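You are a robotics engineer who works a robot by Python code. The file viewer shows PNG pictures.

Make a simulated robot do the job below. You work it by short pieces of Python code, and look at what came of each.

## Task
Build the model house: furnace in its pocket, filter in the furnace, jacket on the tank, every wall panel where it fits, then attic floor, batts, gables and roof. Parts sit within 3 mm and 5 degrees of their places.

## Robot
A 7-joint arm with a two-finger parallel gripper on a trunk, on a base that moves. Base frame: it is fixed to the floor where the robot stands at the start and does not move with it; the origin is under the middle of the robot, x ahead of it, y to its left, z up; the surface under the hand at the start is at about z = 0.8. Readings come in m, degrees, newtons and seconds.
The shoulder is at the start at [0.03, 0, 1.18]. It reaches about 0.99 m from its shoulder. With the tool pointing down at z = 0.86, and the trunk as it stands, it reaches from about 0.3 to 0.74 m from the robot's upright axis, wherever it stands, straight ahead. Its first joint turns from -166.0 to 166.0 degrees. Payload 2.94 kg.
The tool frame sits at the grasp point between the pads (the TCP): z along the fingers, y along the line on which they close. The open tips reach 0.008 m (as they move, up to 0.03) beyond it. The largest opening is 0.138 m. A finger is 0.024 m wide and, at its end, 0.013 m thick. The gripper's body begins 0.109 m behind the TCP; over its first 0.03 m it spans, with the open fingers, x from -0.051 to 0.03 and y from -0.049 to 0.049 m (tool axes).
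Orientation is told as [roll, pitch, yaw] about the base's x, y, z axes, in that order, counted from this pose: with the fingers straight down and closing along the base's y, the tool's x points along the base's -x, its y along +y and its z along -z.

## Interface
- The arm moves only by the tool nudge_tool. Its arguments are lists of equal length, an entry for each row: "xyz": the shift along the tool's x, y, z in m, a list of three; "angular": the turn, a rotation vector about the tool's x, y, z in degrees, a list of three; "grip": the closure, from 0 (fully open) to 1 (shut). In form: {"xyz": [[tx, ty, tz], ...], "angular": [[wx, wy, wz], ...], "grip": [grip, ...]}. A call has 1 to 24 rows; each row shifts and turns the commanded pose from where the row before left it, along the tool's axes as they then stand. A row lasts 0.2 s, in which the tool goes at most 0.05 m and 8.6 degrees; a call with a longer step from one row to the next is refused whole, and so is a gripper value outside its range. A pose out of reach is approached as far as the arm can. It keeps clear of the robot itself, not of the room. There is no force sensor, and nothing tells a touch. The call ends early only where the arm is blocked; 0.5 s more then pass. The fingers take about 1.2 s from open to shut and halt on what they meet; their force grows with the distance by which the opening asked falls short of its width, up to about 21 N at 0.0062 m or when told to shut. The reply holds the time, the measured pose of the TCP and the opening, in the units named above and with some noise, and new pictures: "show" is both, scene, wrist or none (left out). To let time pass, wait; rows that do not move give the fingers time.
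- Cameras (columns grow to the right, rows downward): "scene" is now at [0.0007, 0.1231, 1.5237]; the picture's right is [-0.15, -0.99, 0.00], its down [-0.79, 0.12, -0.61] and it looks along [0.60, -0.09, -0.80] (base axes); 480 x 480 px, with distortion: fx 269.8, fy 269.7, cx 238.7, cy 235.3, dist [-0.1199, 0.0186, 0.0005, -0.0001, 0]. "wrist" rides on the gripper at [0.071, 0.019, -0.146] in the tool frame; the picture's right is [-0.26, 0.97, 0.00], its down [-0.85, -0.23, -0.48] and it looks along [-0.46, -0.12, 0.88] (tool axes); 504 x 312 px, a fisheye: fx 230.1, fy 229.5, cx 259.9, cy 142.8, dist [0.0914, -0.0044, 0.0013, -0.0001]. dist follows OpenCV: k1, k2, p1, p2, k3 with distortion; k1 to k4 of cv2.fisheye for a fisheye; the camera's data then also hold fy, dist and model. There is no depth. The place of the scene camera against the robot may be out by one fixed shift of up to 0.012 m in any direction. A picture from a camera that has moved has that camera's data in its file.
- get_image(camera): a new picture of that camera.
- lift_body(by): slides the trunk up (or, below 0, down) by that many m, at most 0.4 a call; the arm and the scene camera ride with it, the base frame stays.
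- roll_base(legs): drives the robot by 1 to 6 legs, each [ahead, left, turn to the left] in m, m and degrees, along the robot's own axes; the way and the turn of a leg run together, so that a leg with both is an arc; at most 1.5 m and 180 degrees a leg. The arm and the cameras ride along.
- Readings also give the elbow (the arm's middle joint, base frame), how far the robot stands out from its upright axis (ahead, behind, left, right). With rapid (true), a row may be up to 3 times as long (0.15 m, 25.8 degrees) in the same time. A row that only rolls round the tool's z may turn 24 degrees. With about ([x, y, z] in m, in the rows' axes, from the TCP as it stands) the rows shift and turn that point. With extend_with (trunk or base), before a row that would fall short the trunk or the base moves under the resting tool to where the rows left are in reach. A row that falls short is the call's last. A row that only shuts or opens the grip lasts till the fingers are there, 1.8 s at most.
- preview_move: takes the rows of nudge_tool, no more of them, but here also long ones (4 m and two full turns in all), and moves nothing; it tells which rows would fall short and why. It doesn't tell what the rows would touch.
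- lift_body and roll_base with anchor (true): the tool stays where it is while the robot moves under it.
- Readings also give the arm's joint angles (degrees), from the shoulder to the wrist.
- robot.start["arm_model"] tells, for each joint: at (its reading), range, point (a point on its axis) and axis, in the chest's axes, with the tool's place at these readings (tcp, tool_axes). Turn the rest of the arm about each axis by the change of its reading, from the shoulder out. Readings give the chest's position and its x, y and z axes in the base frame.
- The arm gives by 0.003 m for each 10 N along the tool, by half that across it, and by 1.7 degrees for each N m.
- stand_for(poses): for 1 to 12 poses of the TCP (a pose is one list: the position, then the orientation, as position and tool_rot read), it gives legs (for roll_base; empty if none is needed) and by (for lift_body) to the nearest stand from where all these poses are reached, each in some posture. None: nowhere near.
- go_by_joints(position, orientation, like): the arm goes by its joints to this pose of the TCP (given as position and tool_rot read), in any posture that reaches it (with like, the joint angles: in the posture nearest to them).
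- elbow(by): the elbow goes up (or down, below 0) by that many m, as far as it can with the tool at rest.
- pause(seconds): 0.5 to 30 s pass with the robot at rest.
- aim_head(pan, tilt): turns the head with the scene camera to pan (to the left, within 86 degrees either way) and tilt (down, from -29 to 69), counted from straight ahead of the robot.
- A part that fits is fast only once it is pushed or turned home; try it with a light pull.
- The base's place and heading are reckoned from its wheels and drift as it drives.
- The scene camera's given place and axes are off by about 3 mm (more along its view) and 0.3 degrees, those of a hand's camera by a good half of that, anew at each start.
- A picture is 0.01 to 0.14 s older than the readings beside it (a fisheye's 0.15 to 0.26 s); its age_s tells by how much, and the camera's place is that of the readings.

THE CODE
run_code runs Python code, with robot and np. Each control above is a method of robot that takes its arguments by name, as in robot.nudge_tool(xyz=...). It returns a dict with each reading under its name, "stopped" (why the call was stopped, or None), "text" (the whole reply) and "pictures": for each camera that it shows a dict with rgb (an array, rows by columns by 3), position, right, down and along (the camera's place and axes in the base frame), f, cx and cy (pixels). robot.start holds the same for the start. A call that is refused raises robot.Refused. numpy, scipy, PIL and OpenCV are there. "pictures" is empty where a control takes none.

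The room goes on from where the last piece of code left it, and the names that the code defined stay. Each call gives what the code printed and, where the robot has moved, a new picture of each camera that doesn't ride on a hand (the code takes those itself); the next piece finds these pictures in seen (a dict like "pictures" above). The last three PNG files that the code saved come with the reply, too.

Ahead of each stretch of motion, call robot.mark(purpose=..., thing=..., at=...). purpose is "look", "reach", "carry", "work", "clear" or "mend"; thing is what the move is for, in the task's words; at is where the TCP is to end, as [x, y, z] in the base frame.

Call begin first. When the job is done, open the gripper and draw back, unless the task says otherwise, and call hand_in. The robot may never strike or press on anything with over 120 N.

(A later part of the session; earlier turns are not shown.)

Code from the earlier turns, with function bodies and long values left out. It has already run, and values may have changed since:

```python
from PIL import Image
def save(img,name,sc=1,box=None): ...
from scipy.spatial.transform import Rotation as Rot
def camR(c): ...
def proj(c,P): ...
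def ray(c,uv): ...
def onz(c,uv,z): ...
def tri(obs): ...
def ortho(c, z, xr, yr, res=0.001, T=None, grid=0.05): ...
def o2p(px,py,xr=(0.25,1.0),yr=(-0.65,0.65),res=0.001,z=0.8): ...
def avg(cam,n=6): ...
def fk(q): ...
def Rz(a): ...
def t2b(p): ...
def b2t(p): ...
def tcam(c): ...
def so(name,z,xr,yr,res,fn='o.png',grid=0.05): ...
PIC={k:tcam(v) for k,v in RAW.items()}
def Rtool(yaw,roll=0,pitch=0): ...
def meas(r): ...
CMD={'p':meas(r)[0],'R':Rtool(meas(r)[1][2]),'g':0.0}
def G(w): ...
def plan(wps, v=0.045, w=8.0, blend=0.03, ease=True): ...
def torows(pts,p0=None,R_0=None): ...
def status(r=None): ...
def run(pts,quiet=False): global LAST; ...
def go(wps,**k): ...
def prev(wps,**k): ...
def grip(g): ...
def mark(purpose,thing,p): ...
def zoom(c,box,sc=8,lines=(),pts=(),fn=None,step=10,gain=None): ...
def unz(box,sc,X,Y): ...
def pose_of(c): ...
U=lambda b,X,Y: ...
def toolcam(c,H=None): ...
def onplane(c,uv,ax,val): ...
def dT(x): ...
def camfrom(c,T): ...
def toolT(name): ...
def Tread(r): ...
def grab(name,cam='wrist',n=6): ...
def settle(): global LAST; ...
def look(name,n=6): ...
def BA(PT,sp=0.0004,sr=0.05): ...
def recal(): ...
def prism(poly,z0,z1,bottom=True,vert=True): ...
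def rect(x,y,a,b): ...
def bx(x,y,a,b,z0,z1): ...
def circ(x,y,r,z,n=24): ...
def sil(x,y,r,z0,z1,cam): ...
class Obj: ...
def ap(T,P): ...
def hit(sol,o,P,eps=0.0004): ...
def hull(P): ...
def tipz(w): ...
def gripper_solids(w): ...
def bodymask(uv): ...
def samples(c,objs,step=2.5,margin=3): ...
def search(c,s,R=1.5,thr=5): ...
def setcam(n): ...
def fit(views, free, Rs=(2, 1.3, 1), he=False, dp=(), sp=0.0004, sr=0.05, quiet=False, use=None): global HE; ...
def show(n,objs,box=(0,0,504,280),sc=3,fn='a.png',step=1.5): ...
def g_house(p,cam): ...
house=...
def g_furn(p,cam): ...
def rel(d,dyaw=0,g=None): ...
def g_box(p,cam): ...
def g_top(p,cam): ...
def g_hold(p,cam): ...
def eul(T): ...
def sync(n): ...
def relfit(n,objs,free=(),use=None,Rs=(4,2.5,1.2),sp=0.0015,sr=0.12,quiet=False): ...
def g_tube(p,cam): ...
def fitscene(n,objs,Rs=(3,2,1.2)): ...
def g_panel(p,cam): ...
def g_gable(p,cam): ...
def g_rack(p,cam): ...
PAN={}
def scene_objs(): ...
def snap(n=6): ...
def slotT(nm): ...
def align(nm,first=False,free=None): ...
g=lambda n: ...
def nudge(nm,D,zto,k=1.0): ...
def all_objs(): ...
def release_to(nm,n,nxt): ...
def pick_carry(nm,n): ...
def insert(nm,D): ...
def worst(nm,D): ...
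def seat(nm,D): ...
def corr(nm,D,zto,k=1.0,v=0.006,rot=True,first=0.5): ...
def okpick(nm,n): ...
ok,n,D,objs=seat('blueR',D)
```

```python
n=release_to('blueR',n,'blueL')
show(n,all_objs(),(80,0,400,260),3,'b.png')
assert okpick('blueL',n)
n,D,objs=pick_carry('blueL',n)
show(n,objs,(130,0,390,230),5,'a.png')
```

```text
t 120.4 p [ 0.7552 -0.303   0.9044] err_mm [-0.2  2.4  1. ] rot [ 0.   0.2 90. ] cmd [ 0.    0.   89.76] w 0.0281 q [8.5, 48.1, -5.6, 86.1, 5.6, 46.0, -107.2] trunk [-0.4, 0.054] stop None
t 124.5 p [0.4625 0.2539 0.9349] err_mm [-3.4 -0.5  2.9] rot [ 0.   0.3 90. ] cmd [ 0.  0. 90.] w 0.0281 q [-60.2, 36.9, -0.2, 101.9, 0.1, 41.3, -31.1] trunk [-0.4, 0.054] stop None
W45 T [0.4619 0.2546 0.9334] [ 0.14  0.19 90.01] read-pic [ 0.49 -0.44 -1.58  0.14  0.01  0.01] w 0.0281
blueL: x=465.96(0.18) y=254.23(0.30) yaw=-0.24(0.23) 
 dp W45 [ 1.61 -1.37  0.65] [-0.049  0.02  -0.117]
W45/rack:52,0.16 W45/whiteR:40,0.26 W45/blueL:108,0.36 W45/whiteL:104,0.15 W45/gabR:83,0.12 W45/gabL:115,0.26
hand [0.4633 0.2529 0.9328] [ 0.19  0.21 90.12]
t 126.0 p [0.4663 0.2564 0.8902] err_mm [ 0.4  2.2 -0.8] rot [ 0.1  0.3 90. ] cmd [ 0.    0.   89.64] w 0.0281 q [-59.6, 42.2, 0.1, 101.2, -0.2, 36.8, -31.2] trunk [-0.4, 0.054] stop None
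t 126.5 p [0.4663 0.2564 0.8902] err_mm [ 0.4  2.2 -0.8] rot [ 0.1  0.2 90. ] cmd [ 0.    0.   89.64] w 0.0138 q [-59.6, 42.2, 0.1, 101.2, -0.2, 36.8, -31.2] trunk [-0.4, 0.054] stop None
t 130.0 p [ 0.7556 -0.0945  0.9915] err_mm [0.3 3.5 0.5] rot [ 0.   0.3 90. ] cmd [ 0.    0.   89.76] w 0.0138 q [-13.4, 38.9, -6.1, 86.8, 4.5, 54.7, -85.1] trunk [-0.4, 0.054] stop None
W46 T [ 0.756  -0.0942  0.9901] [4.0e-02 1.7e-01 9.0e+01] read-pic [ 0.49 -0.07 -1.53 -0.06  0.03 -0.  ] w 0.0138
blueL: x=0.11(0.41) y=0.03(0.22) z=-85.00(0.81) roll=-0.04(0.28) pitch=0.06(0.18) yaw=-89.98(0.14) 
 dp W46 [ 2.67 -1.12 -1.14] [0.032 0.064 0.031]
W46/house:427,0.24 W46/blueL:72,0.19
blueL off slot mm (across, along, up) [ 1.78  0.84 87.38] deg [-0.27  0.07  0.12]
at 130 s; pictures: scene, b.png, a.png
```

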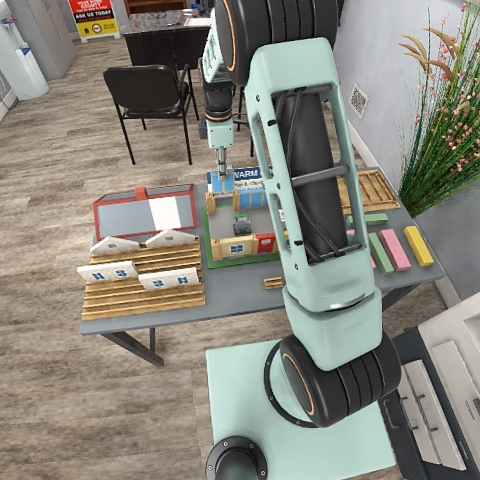

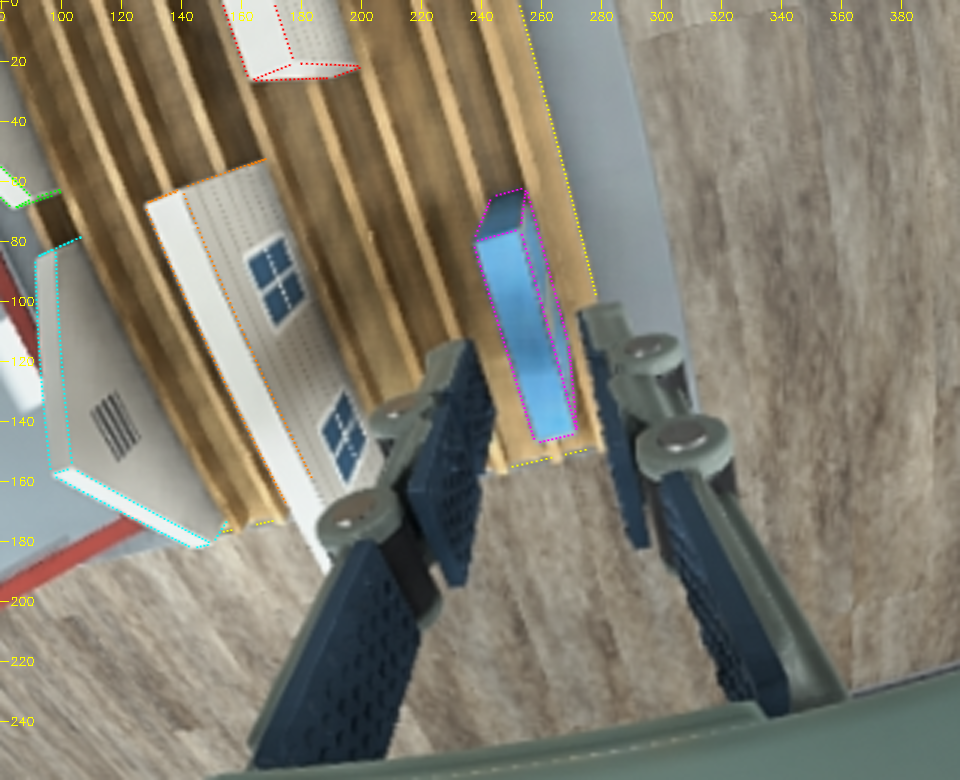

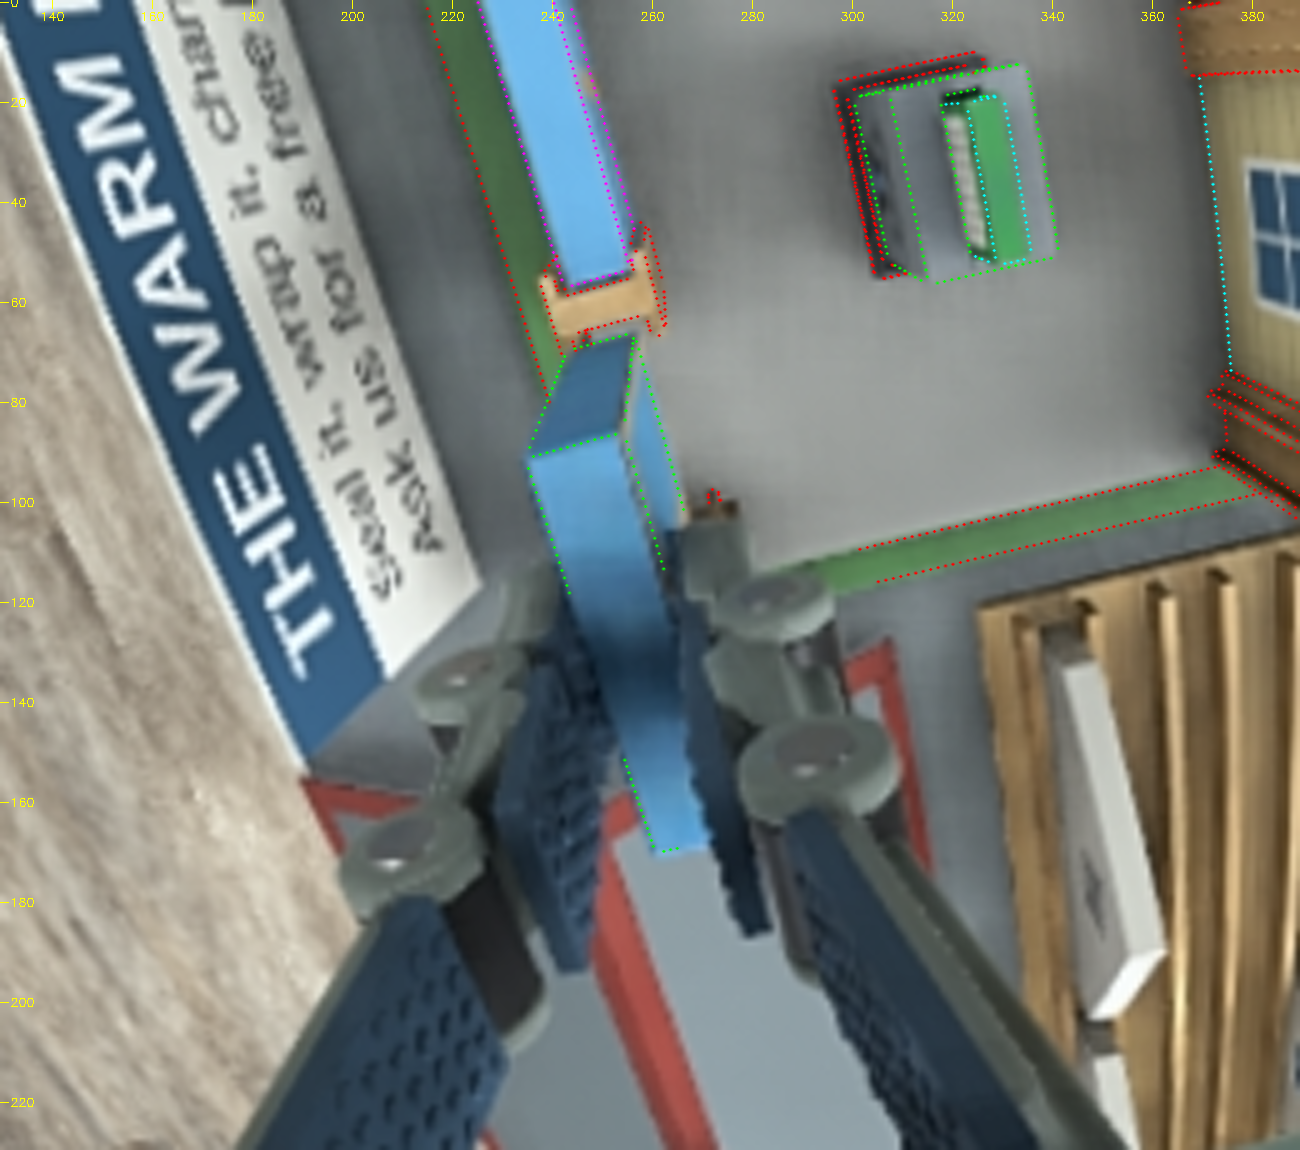

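```python
ok,n,D,objs=seat('blueL',D);print(ok)
show(n,objs,(130,0,390,230),5,'a.png')
```

```text
t 131.3 p [ 0.7555 -0.0963  0.9866] err_mm [1.6 2.3 1.5] rot [ 0.1  0.3 90. ] cmd [ 0.    0.   89.76] w 0.0138 q [-13.2, 39.3, -6.0, 87.2, 4.5, 53.9, -85.2] trunk [-0.4, 0.054] stop None
W47 T [ 0.7563 -0.0956  0.9857] [ 0.11  0.26 90.08] read-pic [ 0.98  0.81 -1.15  0.01 -0.06  0.08] w 0.0138
blueL: x=0.14(0.23) y=0.03(0.12) z=-84.96(0.67) roll=-0.03(0.16) 
 dp W47 [1.99 0.06 0.49] [0.019 0.043 0.094]
W47/house:432,0.23 W47/blueL:70,0.21
blueL off slot mm (across, along, up) [ 0.79  0.13 81.47] deg [-0.33  0.16  0.14]
t 132.3 p [ 0.7551 -0.0952  0.9864] err_mm [1.9 3.6 1.5] rot [ 0.1  0.3 90. ] cmd [ 0.    0.   89.76] w 0.0138 q [-13.2, 39.3, -6.0, 87.2, 4.5, 53.8, -85.2] trunk [-0.4, 0.054] stop None
W48 T [ 0.7544 -0.0943  0.984 ] [ 0.22  0.29 90.06] read-pic [ 0.86 -0.6  -2.43  0.12 -0.09  0.06] w 0.0138
blueL: x=0.13(0.23) y=0.03(0.13) z=-84.99(0.67) roll=-0.03(0.16) 
 dp W48 [ 3.26 -1.94 -0.22] [0.074 0.045 0.084]
W48/house:441,0.25 W48/blueL:70,0.24
blueL off slot mm (across, along, up) [ 0.8   0.09 80.38] deg [-0.36  0.21  0.13]
t 133.5 p [ 0.7527 -0.0958  0.9853] err_mm [ 0.2  3.1 -0.4] rot [ 0.1  0.3 90. ] cmd [ 0.    0.   89.76] w 0.0138 q [-13.2, 39.1, -6.0, 87.5, 4.5, 53.7, -85.2] trunk [-0.4, 0.054] stop None
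W49 T [ 0.7538 -0.0977  0.9852] [7.0e-02 2.9e-01 9.0e+01] read-pic [-1.87  1.1  -0.18 -0.03 -0.09  0.  ] w 0.0138
blueL: x=0.14(0.22) y=0.03(0.12) z=-84.99(0.67) roll=-0.04(0.16) 
 dp W49 [ 0.9  -1.09 -0.17] [0.028 0.018 0.088]
W49/house:424,0.22 W49/blueL:73,0.23
blueL off slot mm (across, along, up) [-0.52 -0.94 81.57] deg [-0.35  0.1   0.07]
not aligned
False
at 134 s; pictures: scene, a.png
```

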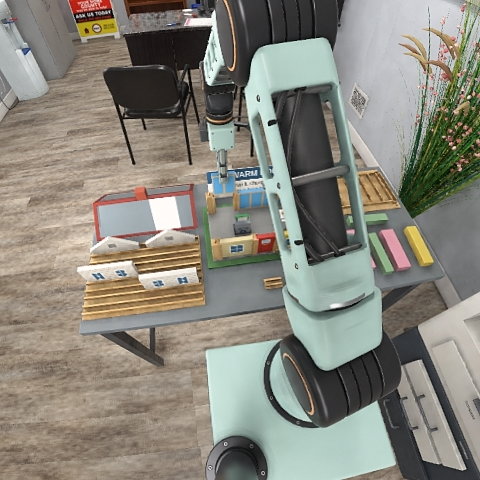

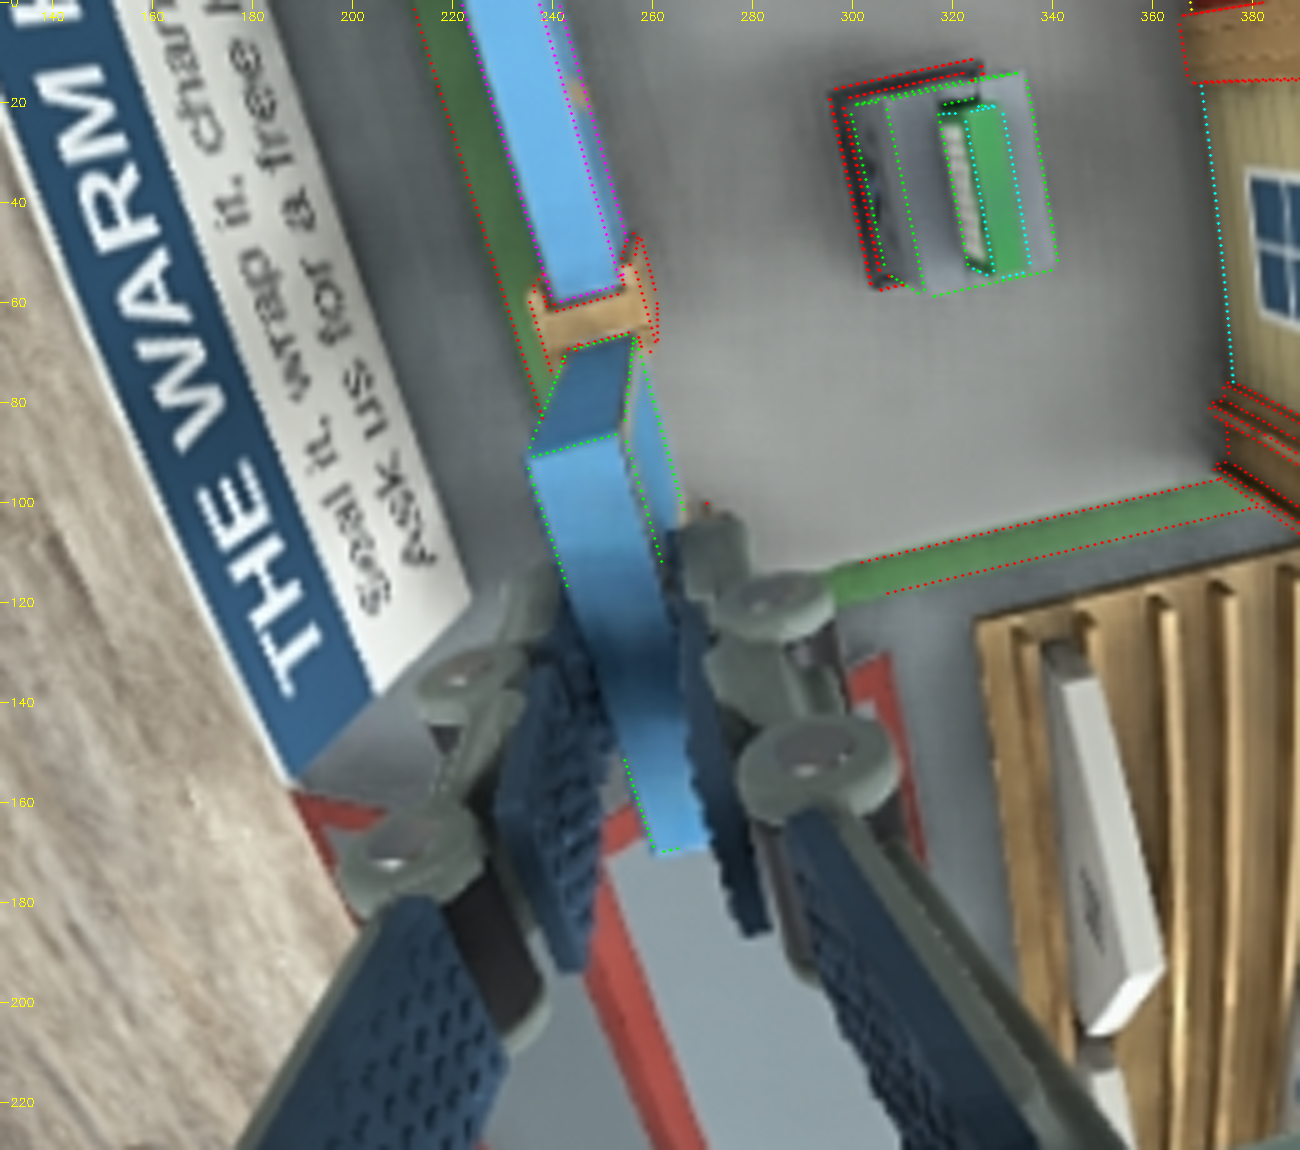

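```python
Dm=D.copy();Dm[0,3]=-0.00049/0.6;Dm[1,3]=-0.00025/0.6
ok,n,D,objs=insert('blueL',Dm);print(ok)
show(n,objs,(130,0,390,230),5,'a.png')
def seat(nm,D):
    S=slotT(nm);Rs_=S[:3,:3];est=[Rs_@D[:3,3]-CMD['p']]
    corr(nm,D,0.0818,k=1.0,v=0.004,first=0.4)
    n,D,objs=align(nm);est.append(Rs_@D[:3,3]-CMD['p'])
    if np.abs(est[1]-est[0])[:2].max()>0.002: print('inconsistent');return False,n,D,objs
    m=Rs_.T@(0.45*est[0]+0.55*est[1]+CMD['p']);Dm=D.copy();Dm[:2,3]=m[:2]/0.6
    return insert(nm,Dm)
```

```text
t 135.0 p [ 0.7537 -0.0964  0.979 ] err_mm [0.7 2.2 0.9] rot [ 0.   0.2 90. ] cmd [ 0.    0.   89.76] w 0.0138 q [-13.1, 39.7, -5.9, 87.8, 4.5, 52.8, -85.2] trunk [-0.4, 0.054] stop None
W50 T [ 0.7538 -0.0953  0.9768] [5.000e-02 1.800e-01 9.004e+01] read-pic [ 0.91  0.2  -2.13  0.05  0.12  0.04] w 0.0138
blueL: x=0.13(0.33) y=0.01(0.14) z=-85.37(0.90) roll=-0.09(0.28) 
 dp W50 [ 2.37 -1.3  -1.08] [0.027 0.094 0.088]
W50/house:448,0.23 W50/blueL:72,0.19
blueL off slot mm (across, along, up) [-0.21  0.09 73.65] deg [-0.36  0.09  0.1 ]
t 137.2 p [ 0.7544 -0.0951  0.906 ] err_mm [1.3 3.5 1.5] rot [ 0.1  0.2 90. ] cmd [ 0.    0.   89.76] w 0.0138 q [-13.1, 46.7, -5.8, 88.8, 5.8, 44.9, -86.1] trunk [-0.4, 0.054] stop None
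W51 T [ 0.7552 -0.0964  0.9038] [7.000e-02 2.400e-01 9.004e+01] read-pic [-1.18  0.99 -2.72 -0.03 -0.04  0.04] w 0.0138
blueL: x=0.11(0.45) y=0.07(0.15) z=-84.63(0.91) roll=0.09(0.32) 
 dp W51 [ 1.23 -0.24 -1.43] [0.055 0.066 0.123]
W51/house:612,0.22 W51/blueL:45,0.17
blueL off slot mm (across, along, up) [0.09 0.05 1.75] deg [-0.22  0.08  0.08]
True
at 138 s; pictures: scene, a.png
```

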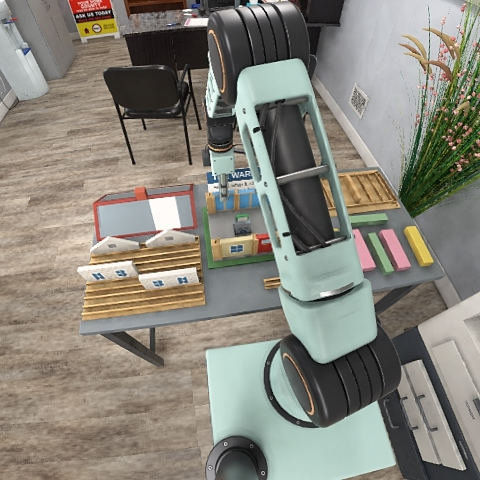

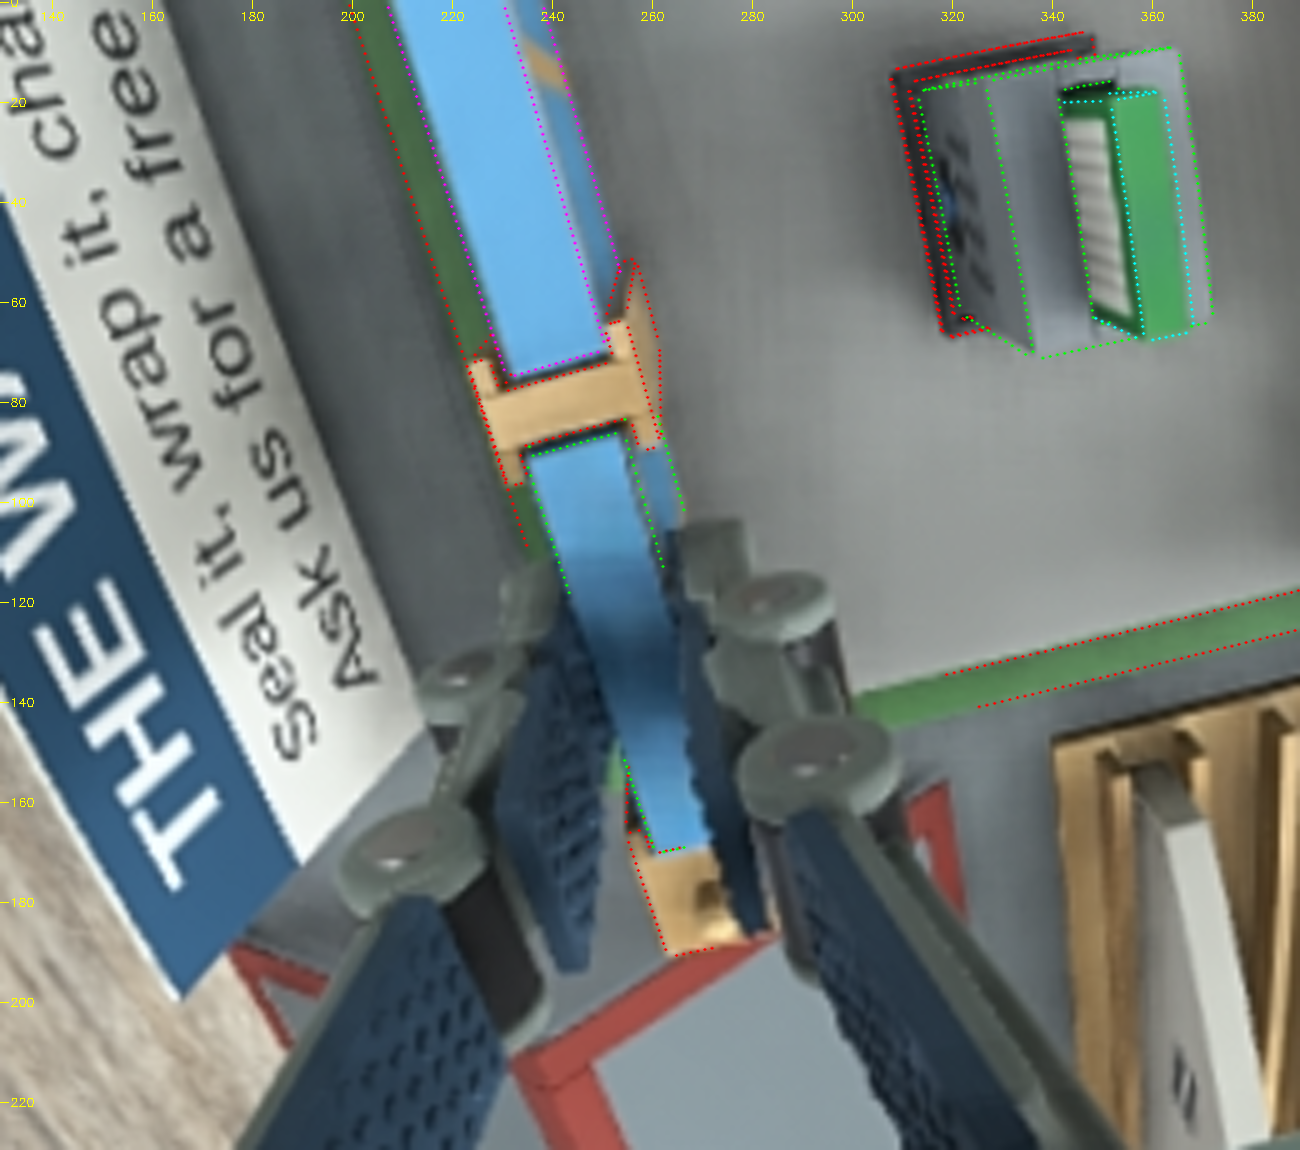

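```python
run([rel((0,0,-0.0013),0,CMD['g'])]);PIC[n]['T']=PIC[n]['T'].copy();PIC[n]['T'][2,3]-=0.0013
n=release_to('blueL',n,'whiteL')
show(n,all_objs(),(80,0,400,260),3,'b.png')
assert okpick('whiteL',n)
n,D,objs=pick_carry('whiteL',n)
show(n,objs,(80,0,390,240),4,'a.png')
```

```text
t 138.2 p [ 0.7547 -0.0961  0.9039] err_mm [1.6 2.6 0.7] rot [ 0.   0.2 90. ] cmd [ 0.    0.   89.76] w 0.0138 q [-13.1, 46.8, -5.8, 88.8, 5.8, 44.7, -86.1] trunk [-0.4, 0.054] stop None
t 138.8 p [ 0.7547 -0.0961  0.9038] err_mm [-0.8  1.5 -0.1] rot [ 0.   0.2 90. ] cmd [ 0.    0.   89.76] w 0.0277 q [-13.1, 46.9, -5.8, 88.8, 5.8, 44.7, -86.1] trunk [-0.4, 0.054] stop None
t 141.9 p [0.5545 0.256  0.9318] err_mm [-3.2  1.9 -0.2] rot [ 0.1  0.3 89.9] cmd [ 0.  0. 90.] w 0.0277 q [-54.4, 43.9, -3.6, 88.7, 3.2, 47.7, -41.4] trunk [-0.4, 0.054] stop None
W52 T [0.5545 0.257  0.9307] [4.000e-02 2.900e-01 9.012e+01] read-pic [ 1.14 -0.14 -1.17 -0.06 -0.09  0.12] w 0.0277
whiteL: x=557.64(0.20) y=254.33(0.32) yaw=0.00(0.13) 
 dp W52 [ 1.99 -1.54  0.26] [-0.131  0.004  0.046]
W52/rack:72,0.19 W52/whiteL:168,0.27 W52/gabR:49,0.05 W52/gabL:94,0.19
hand [0.5561 0.255  0.9305] [ 0.17  0.3  90.07]
t 143.4 p [0.5566 0.2544 0.8916] err_mm [-1.   0.1  0.6] rot [ 0.1  0.3 89.9] cmd [ 0.  0. 90.] w 0.0277 q [-54.5, 48.0, -4.1, 88.9, 4.4, 43.4, -42.6] trunk [-0.4, 0.054] stop None
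t 144.1 p [0.5565 0.2544 0.8917] err_mm [-1.1  0.1  0.7] rot [ 0.1  0.2 89.9] cmd [ 0.  0. 90.] w 0.0137 q [-54.4, 48.0, -4.1, 89.0, 4.4, 43.3, -42.6] trunk [-0.4, 0.054] stop None
t 147.9 p [ 0.6687 -0.0529  0.9909] err_mm [ 0.8 -1.1 -0.1] rot [-0.1 -0.3 -0. ] cmd [ 0.    0.   -0.24] w 0.0137 q [-38.0, 31.1, -28.3, 105.5, 19.1, 47.9, -0.8] trunk [-0.4, 0.054] stop None
W53 T [ 0.6671 -0.0519  0.9904] [ 0.09 -0.11 -0.06] read-pic [-1.62 -0.89 -0.79  0.19 -0.09 -0.06] w 0.0137
whiteL: x=1.55(0.51) y=-0.08(0.16) z=-85.58(0.82) roll=0.30(0.38) pitch=-0.18(0.13) yaw=-89.99(0.09) 
 dp W53 [-1.39 -1.17 -0.05] [ 0.128 -0.053 -0.051]
W53/house:846,0.27 W53/whiteL:132,0.20
whiteL off slot mm (across, along, up) [ 1.42  2.38 86.03] deg [ 0.46 -0.22  0.14]
at 148 s; pictures: scene, b.png, a.png
```

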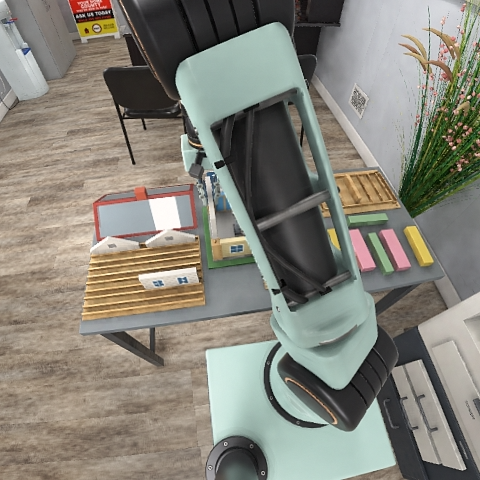

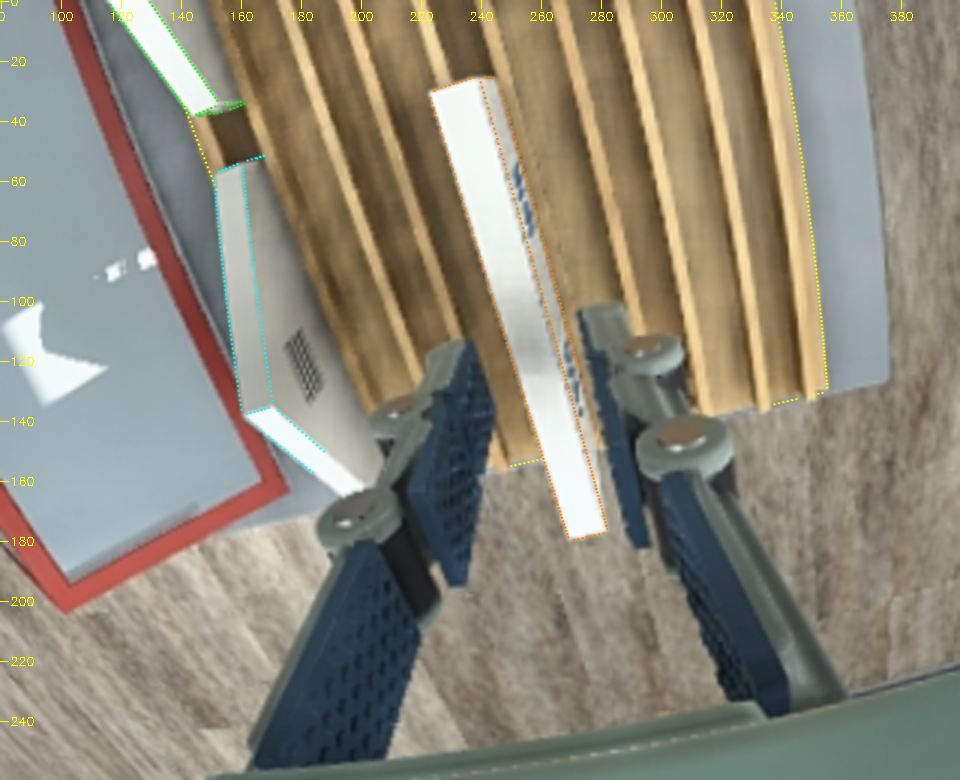

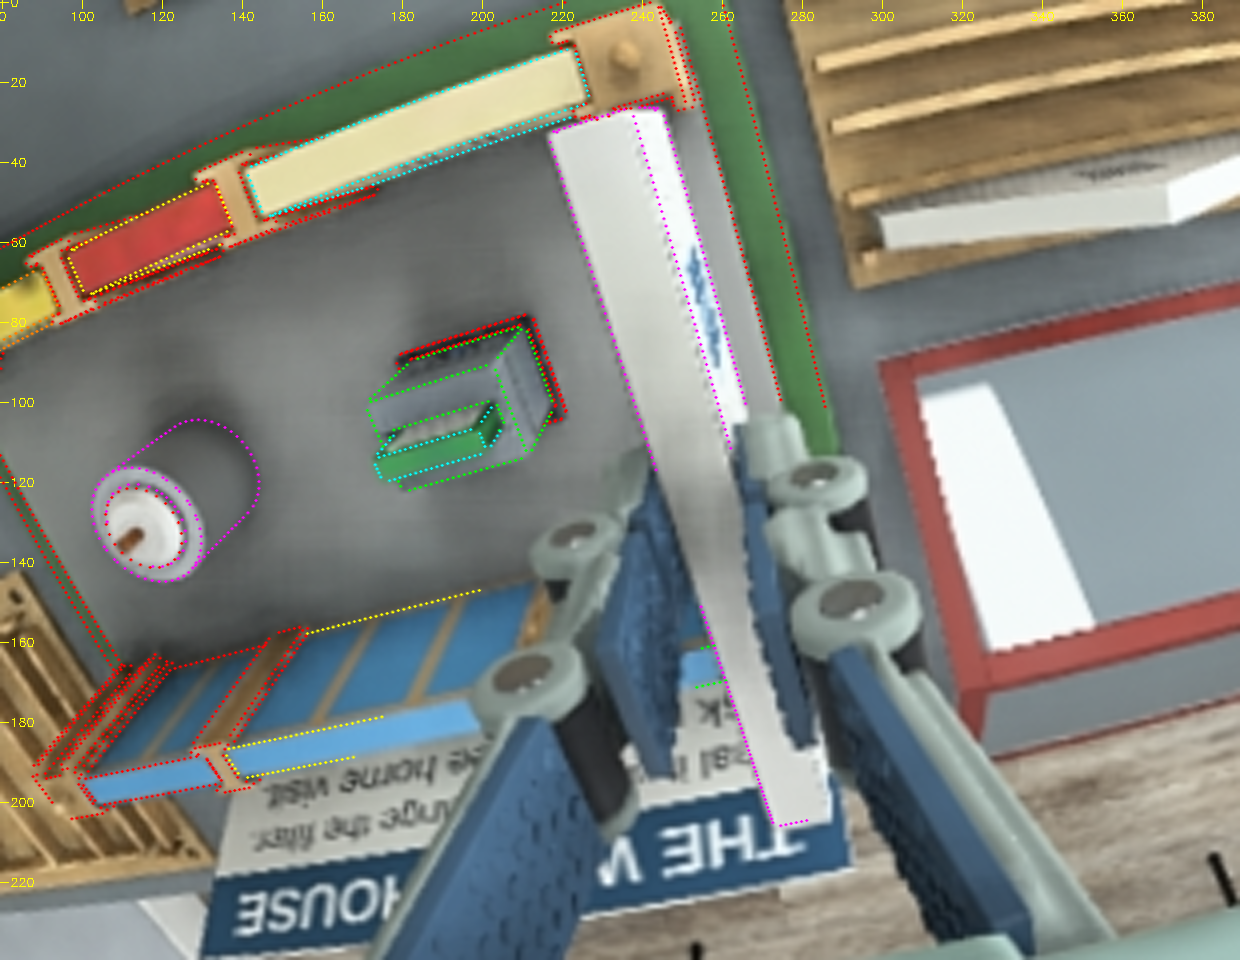

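```python
o=PAN['whiteL'];o.p['roll']=-0.1
def getD(nm,n):
    o=PAN[nm];D=np.linalg.inv(slotT(nm))@o.world(PIC[n]['T']);e=Rot.from_matrix(D[:3,:3]).as_euler('xyz',degrees=True)
    print(nm,'off slot mm',np.round(D[:3,3]*1e3,2),'deg',np.round(e,2));return D
relfit(n,objs,[(o,'x',0.002),(o,'y',0.0003),(o,'z',0.001),(o,'roll',0.15),(o,'pitch',0.2),(o,'b',0.0003)],Rs=(1.5,1.2,1.0))
D=getD('whiteL',n)
a=show(n,[house,o],(205,0,265,50),14,None);b=zoom(PIC[n],(205,0,265,50),14);Image.fromarray(np.hstack([a,b])).save('a.png')
```

```text
whiteL: x=1.08(0.29) y=-0.14(0.14) z=-86.16(0.80) roll=-0.05(0.14) pitch=-0.19(0.11) b=151.01(0.30) 
 dp W53 [-1.4  -1.21 -0.07] [ 0.117 -0.049 -0.052]
W53/house:847,0.28 W53/whiteL:131,0.18
whiteL off slot mm [ 1.5   1.91 85.48] deg [ 0.1  -0.22  0.14]
at 148 s; pictures: a.png
```

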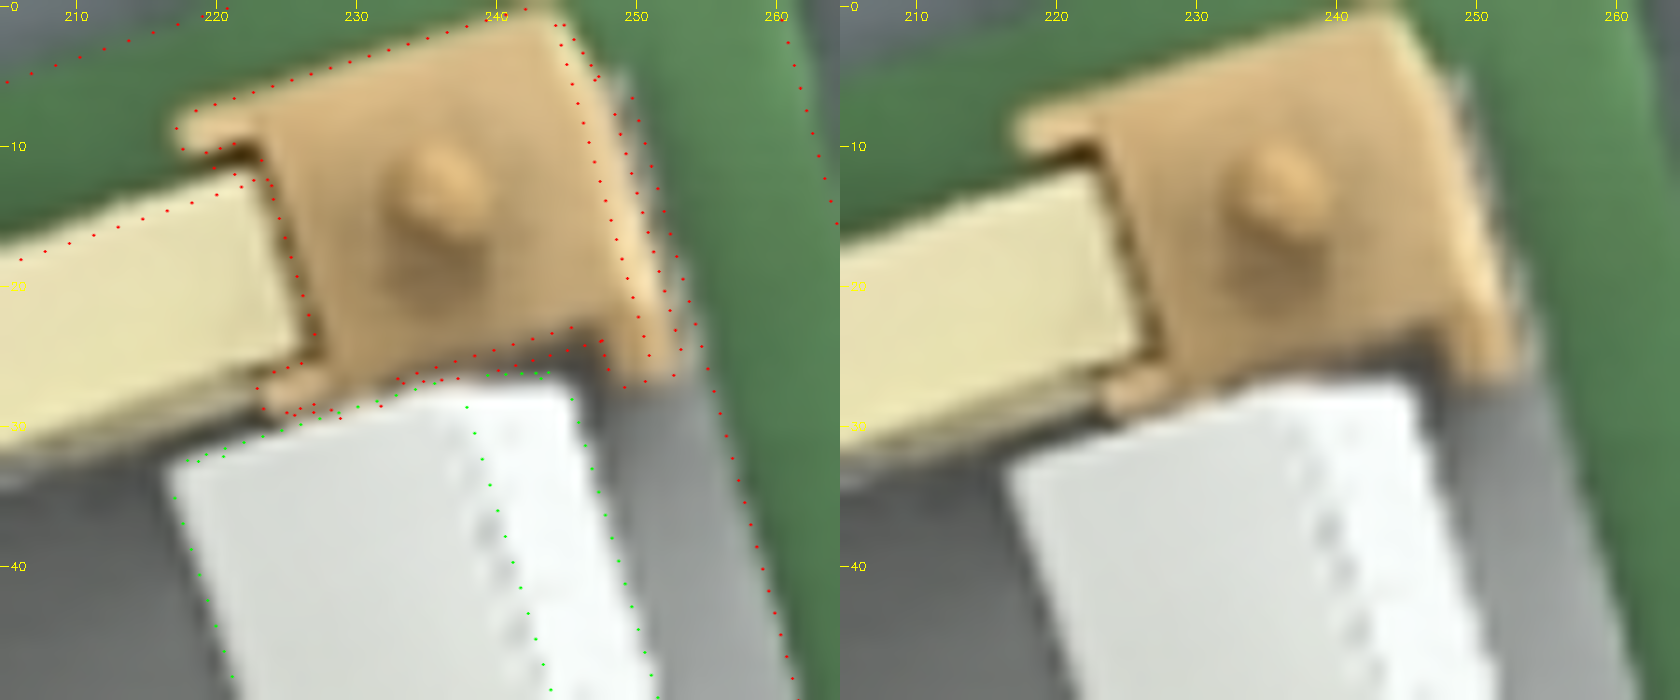

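```python
o.p.update(x=0.00135,roll=0.12,b=0.151);D=getD('whiteL',n)
ok,n,D,objs=seat('whiteL',D);print(ok)
show(n,objs,(80,0,390,240),4,'a.png')
```

```text
whiteL off slot mm [ 1.5   2.18 85.48] deg [ 0.28 -0.22  0.14]
t 149.3 p [ 0.6655 -0.0495  0.9899] err_mm [-0.3  0.8  2.6] rot [ 0.  -0.3  0. ] cmd [ 0.    0.   -0.24] w 0.0137 q [-38.2, 31.1, -28.2, 105.9, 19.2, 47.5, -0.7] trunk [-0.4, 0.054] stop None
W54 T [ 0.6665 -0.052   0.9873] [-0.01 -0.25 -0.02] read-pic [ 0.99  2.53 -2.49  0.09  0.05 -0.02] w 0.0137
whiteL: x=1.37(0.21) y=-0.19(0.11) z=-86.46(0.69) roll=0.16(0.15) 
 dp W54 [ 0.39  1.   -0.12] [ 0.077 -0.007 -0.045]
W54/house:857,0.28 W54/whiteL:130,0.15
whiteL off slot mm (across, along, up) [-0.48 -0.09 82.14] deg [ 0.42 -0.28  0.17]
t 150.6 p [ 0.6653 -0.0507  0.9806] err_mm [-0.5 -0.1  1.4] rot [-0.1 -0.2 -0. ] cmd [ 0.    0.   -0.24] w 0.0137 q [-37.8, 32.0, -27.7, 106.1, 19.7, 46.5, -1.0] trunk [-0.4, 0.054] stop None
W55 T [ 0.6676 -0.0502  0.9809] [-0.02 -0.14 -0.01] read-pic [ 2.37 -0.4  -0.03  0.08 -0.06 -0.01] w 0.0137
whiteL: x=1.50(0.38) y=-0.25(0.13) z=-86.88(0.88) roll=0.29(0.29) 
 dp W55 [ 0.72 -0.77  1.24] [ 0.059 -0.018  0.011]
W55/house:875,0.27 W55/whiteL:129,0.16
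whiteL off slot mm (across, along, up) [-0.4   0.68 73.92] deg [ 0.44 -0.28  0.13]
t 153.0 p [ 0.6654 -0.0493  0.9065] err_mm [-0.   1.4  1.2] rot [-0.1 -0.2 -0. ] cmd [ 0.    0.   -0.24] w 0.0137 q [-34.1, 39.7, -22.9, 107.4, 24.0, 37.3, -4.3] trunk [-0.4, 0.054] stop None
W56 T [ 0.6653 -0.0509  0.9044] [-0.07 -0.23  0.09] read-pic [-0.3   1.6  -2.39  0.03  0.03  0.09] w 0.0137
whiteL: x=1.80(0.39) y=-0.28(0.14) z=-86.32(0.98) roll=0.37(0.30) 
 dp W56 [-0.44 -0.12 -0.52] [-0.003 -0.058  0.061]
W56/house:1033,0.26 W56/whiteL:106,0.14
whiteL off slot mm (across, along, up) [-0.39  0.1  -0.21] deg [ 0.66 -0.26  0.18]
True
at 153 s; pictures: scene, a.png
```

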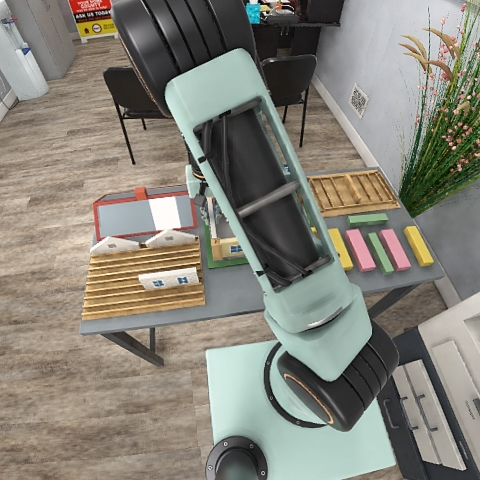

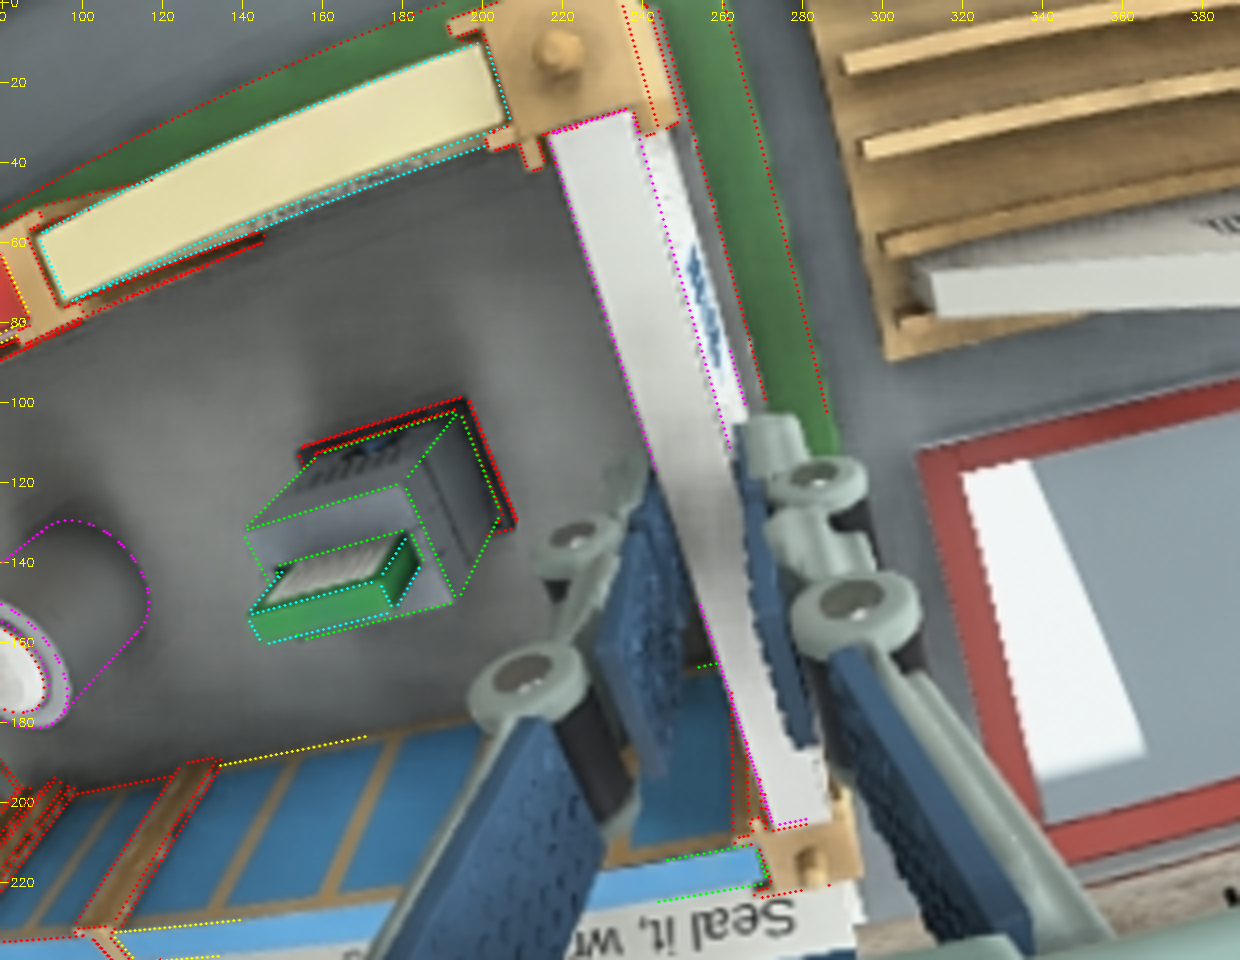

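```python
n=release_to('whiteL',n,'whiteR')
show(n,all_objs(),(80,0,400,260),3,'b.png')
assert okpick('whiteR',n)
n,D,objs=pick_carry('whiteR',n)
o=PAN['whiteR']
show(n,objs,(130,0,440,240),4,'a.png')
a=show(n,[house,o],(205,0,265,50),14,None);b=zoom(PIC[n],(205,0,265,50),14);Image.fromarray(np.hstack([a,b])).save('c.png')
```

```text
t 154.0 p [ 0.6655 -0.0493  0.9069] err_mm [-0.2  1.8  2. ] rot [0.  0.1 0. ] cmd [ 0.    0.   -0.24] w 0.0282 q [-33.9, 39.9, -22.8, 107.1, 23.9, 37.8, -4.3] trunk [-0.4, 0.054] stop None
t 157.5 p [0.51   0.0821 0.9343] err_mm [-1.8 -0.2  2.3] rot [ 0.   0.1 90.4] cmd [ 0.  0. 90.] w 0.0282 q [-44.6, 26.0, -4.2, 123.0, 3.5, 31.2, -53.5] trunk [-0.4, 0.054] stop None
W57 T [0.5105 0.0826 0.9333] [-0.000e+00  6.000e-02  9.012e+01] read-pic [ 0.22  0.12 -0.97  0.1  -0.06 -0.08] w 0.0282
whiteR: x=511.67(0.19) y=82.58(0.27) yaw=-0.02(0.11) 
 dp W57 [ 0.91 -0.64 -0.07] [-0.049  0.098 -0.073]
W57/house:247,0.34 W57/rack:114,0.12 W57/whiteR:152,0.18 W57/gabR:113,0.22
hand [0.5111 0.0817 0.9334] [5.00e-02 1.60e-01 9.02e+01]
t 158.9 p [0.5124 0.0829 0.8905] err_mm [ 0.8  0.3 -0.5] rot [-0.1  0.  90.2] cmd [ 0.  0. 90.] w 0.0282 q [-43.6, 32.3, -3.1, 122.7, 4.0, 25.0, -53.8] trunk [-0.4, 0.054] stop None
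t 159.7 p [0.5121 0.0826 0.8904] err_mm [ 0.5  0.  -0.6] rot [-0.1  0.  90.2] cmd [ 0.  0. 90.] w 0.0137 q [-43.6, 32.3, -3.1, 122.8, 4.0, 25.0, -53.8] trunk [-0.4, 0.054] stop None
t 163.5 p [ 0.6701 -0.352   0.9915] err_mm [ 2.9 -0.2  0.5] rot [0.  0.2 0.1] cmd [ 0.    0.   -0.24] w 0.0137 q [-3.8, 34.7, -31.6, 100.8, 22.5, 50.9, -38.8] trunk [-0.4, 0.054] stop None
W58 T [ 0.6703 -0.3511  0.9898] [-0.06  0.24  0.24] read-pic [ 0.16 -0.71 -1.68  0.04 -0.24  0.04] w 0.0137
whiteR: x=0.33(0.48) y=0.36(0.17) z=-85.39(0.90) roll=0.28(0.36) pitch=0.53(0.14) yaw=-90.02(0.09) 
 dp W58 [ 0.63 -2.57 -0.38] [0.018 0.017 0.116]
W58/house:399,0.20 W58/whiteR:130,0.22
whiteR off slot mm (across, along, up) [ 1.63  2.46 85.98] deg [0.02 0.45 0.24]
at 164 s; pictures: scene, b.png, a.png, c.png
```

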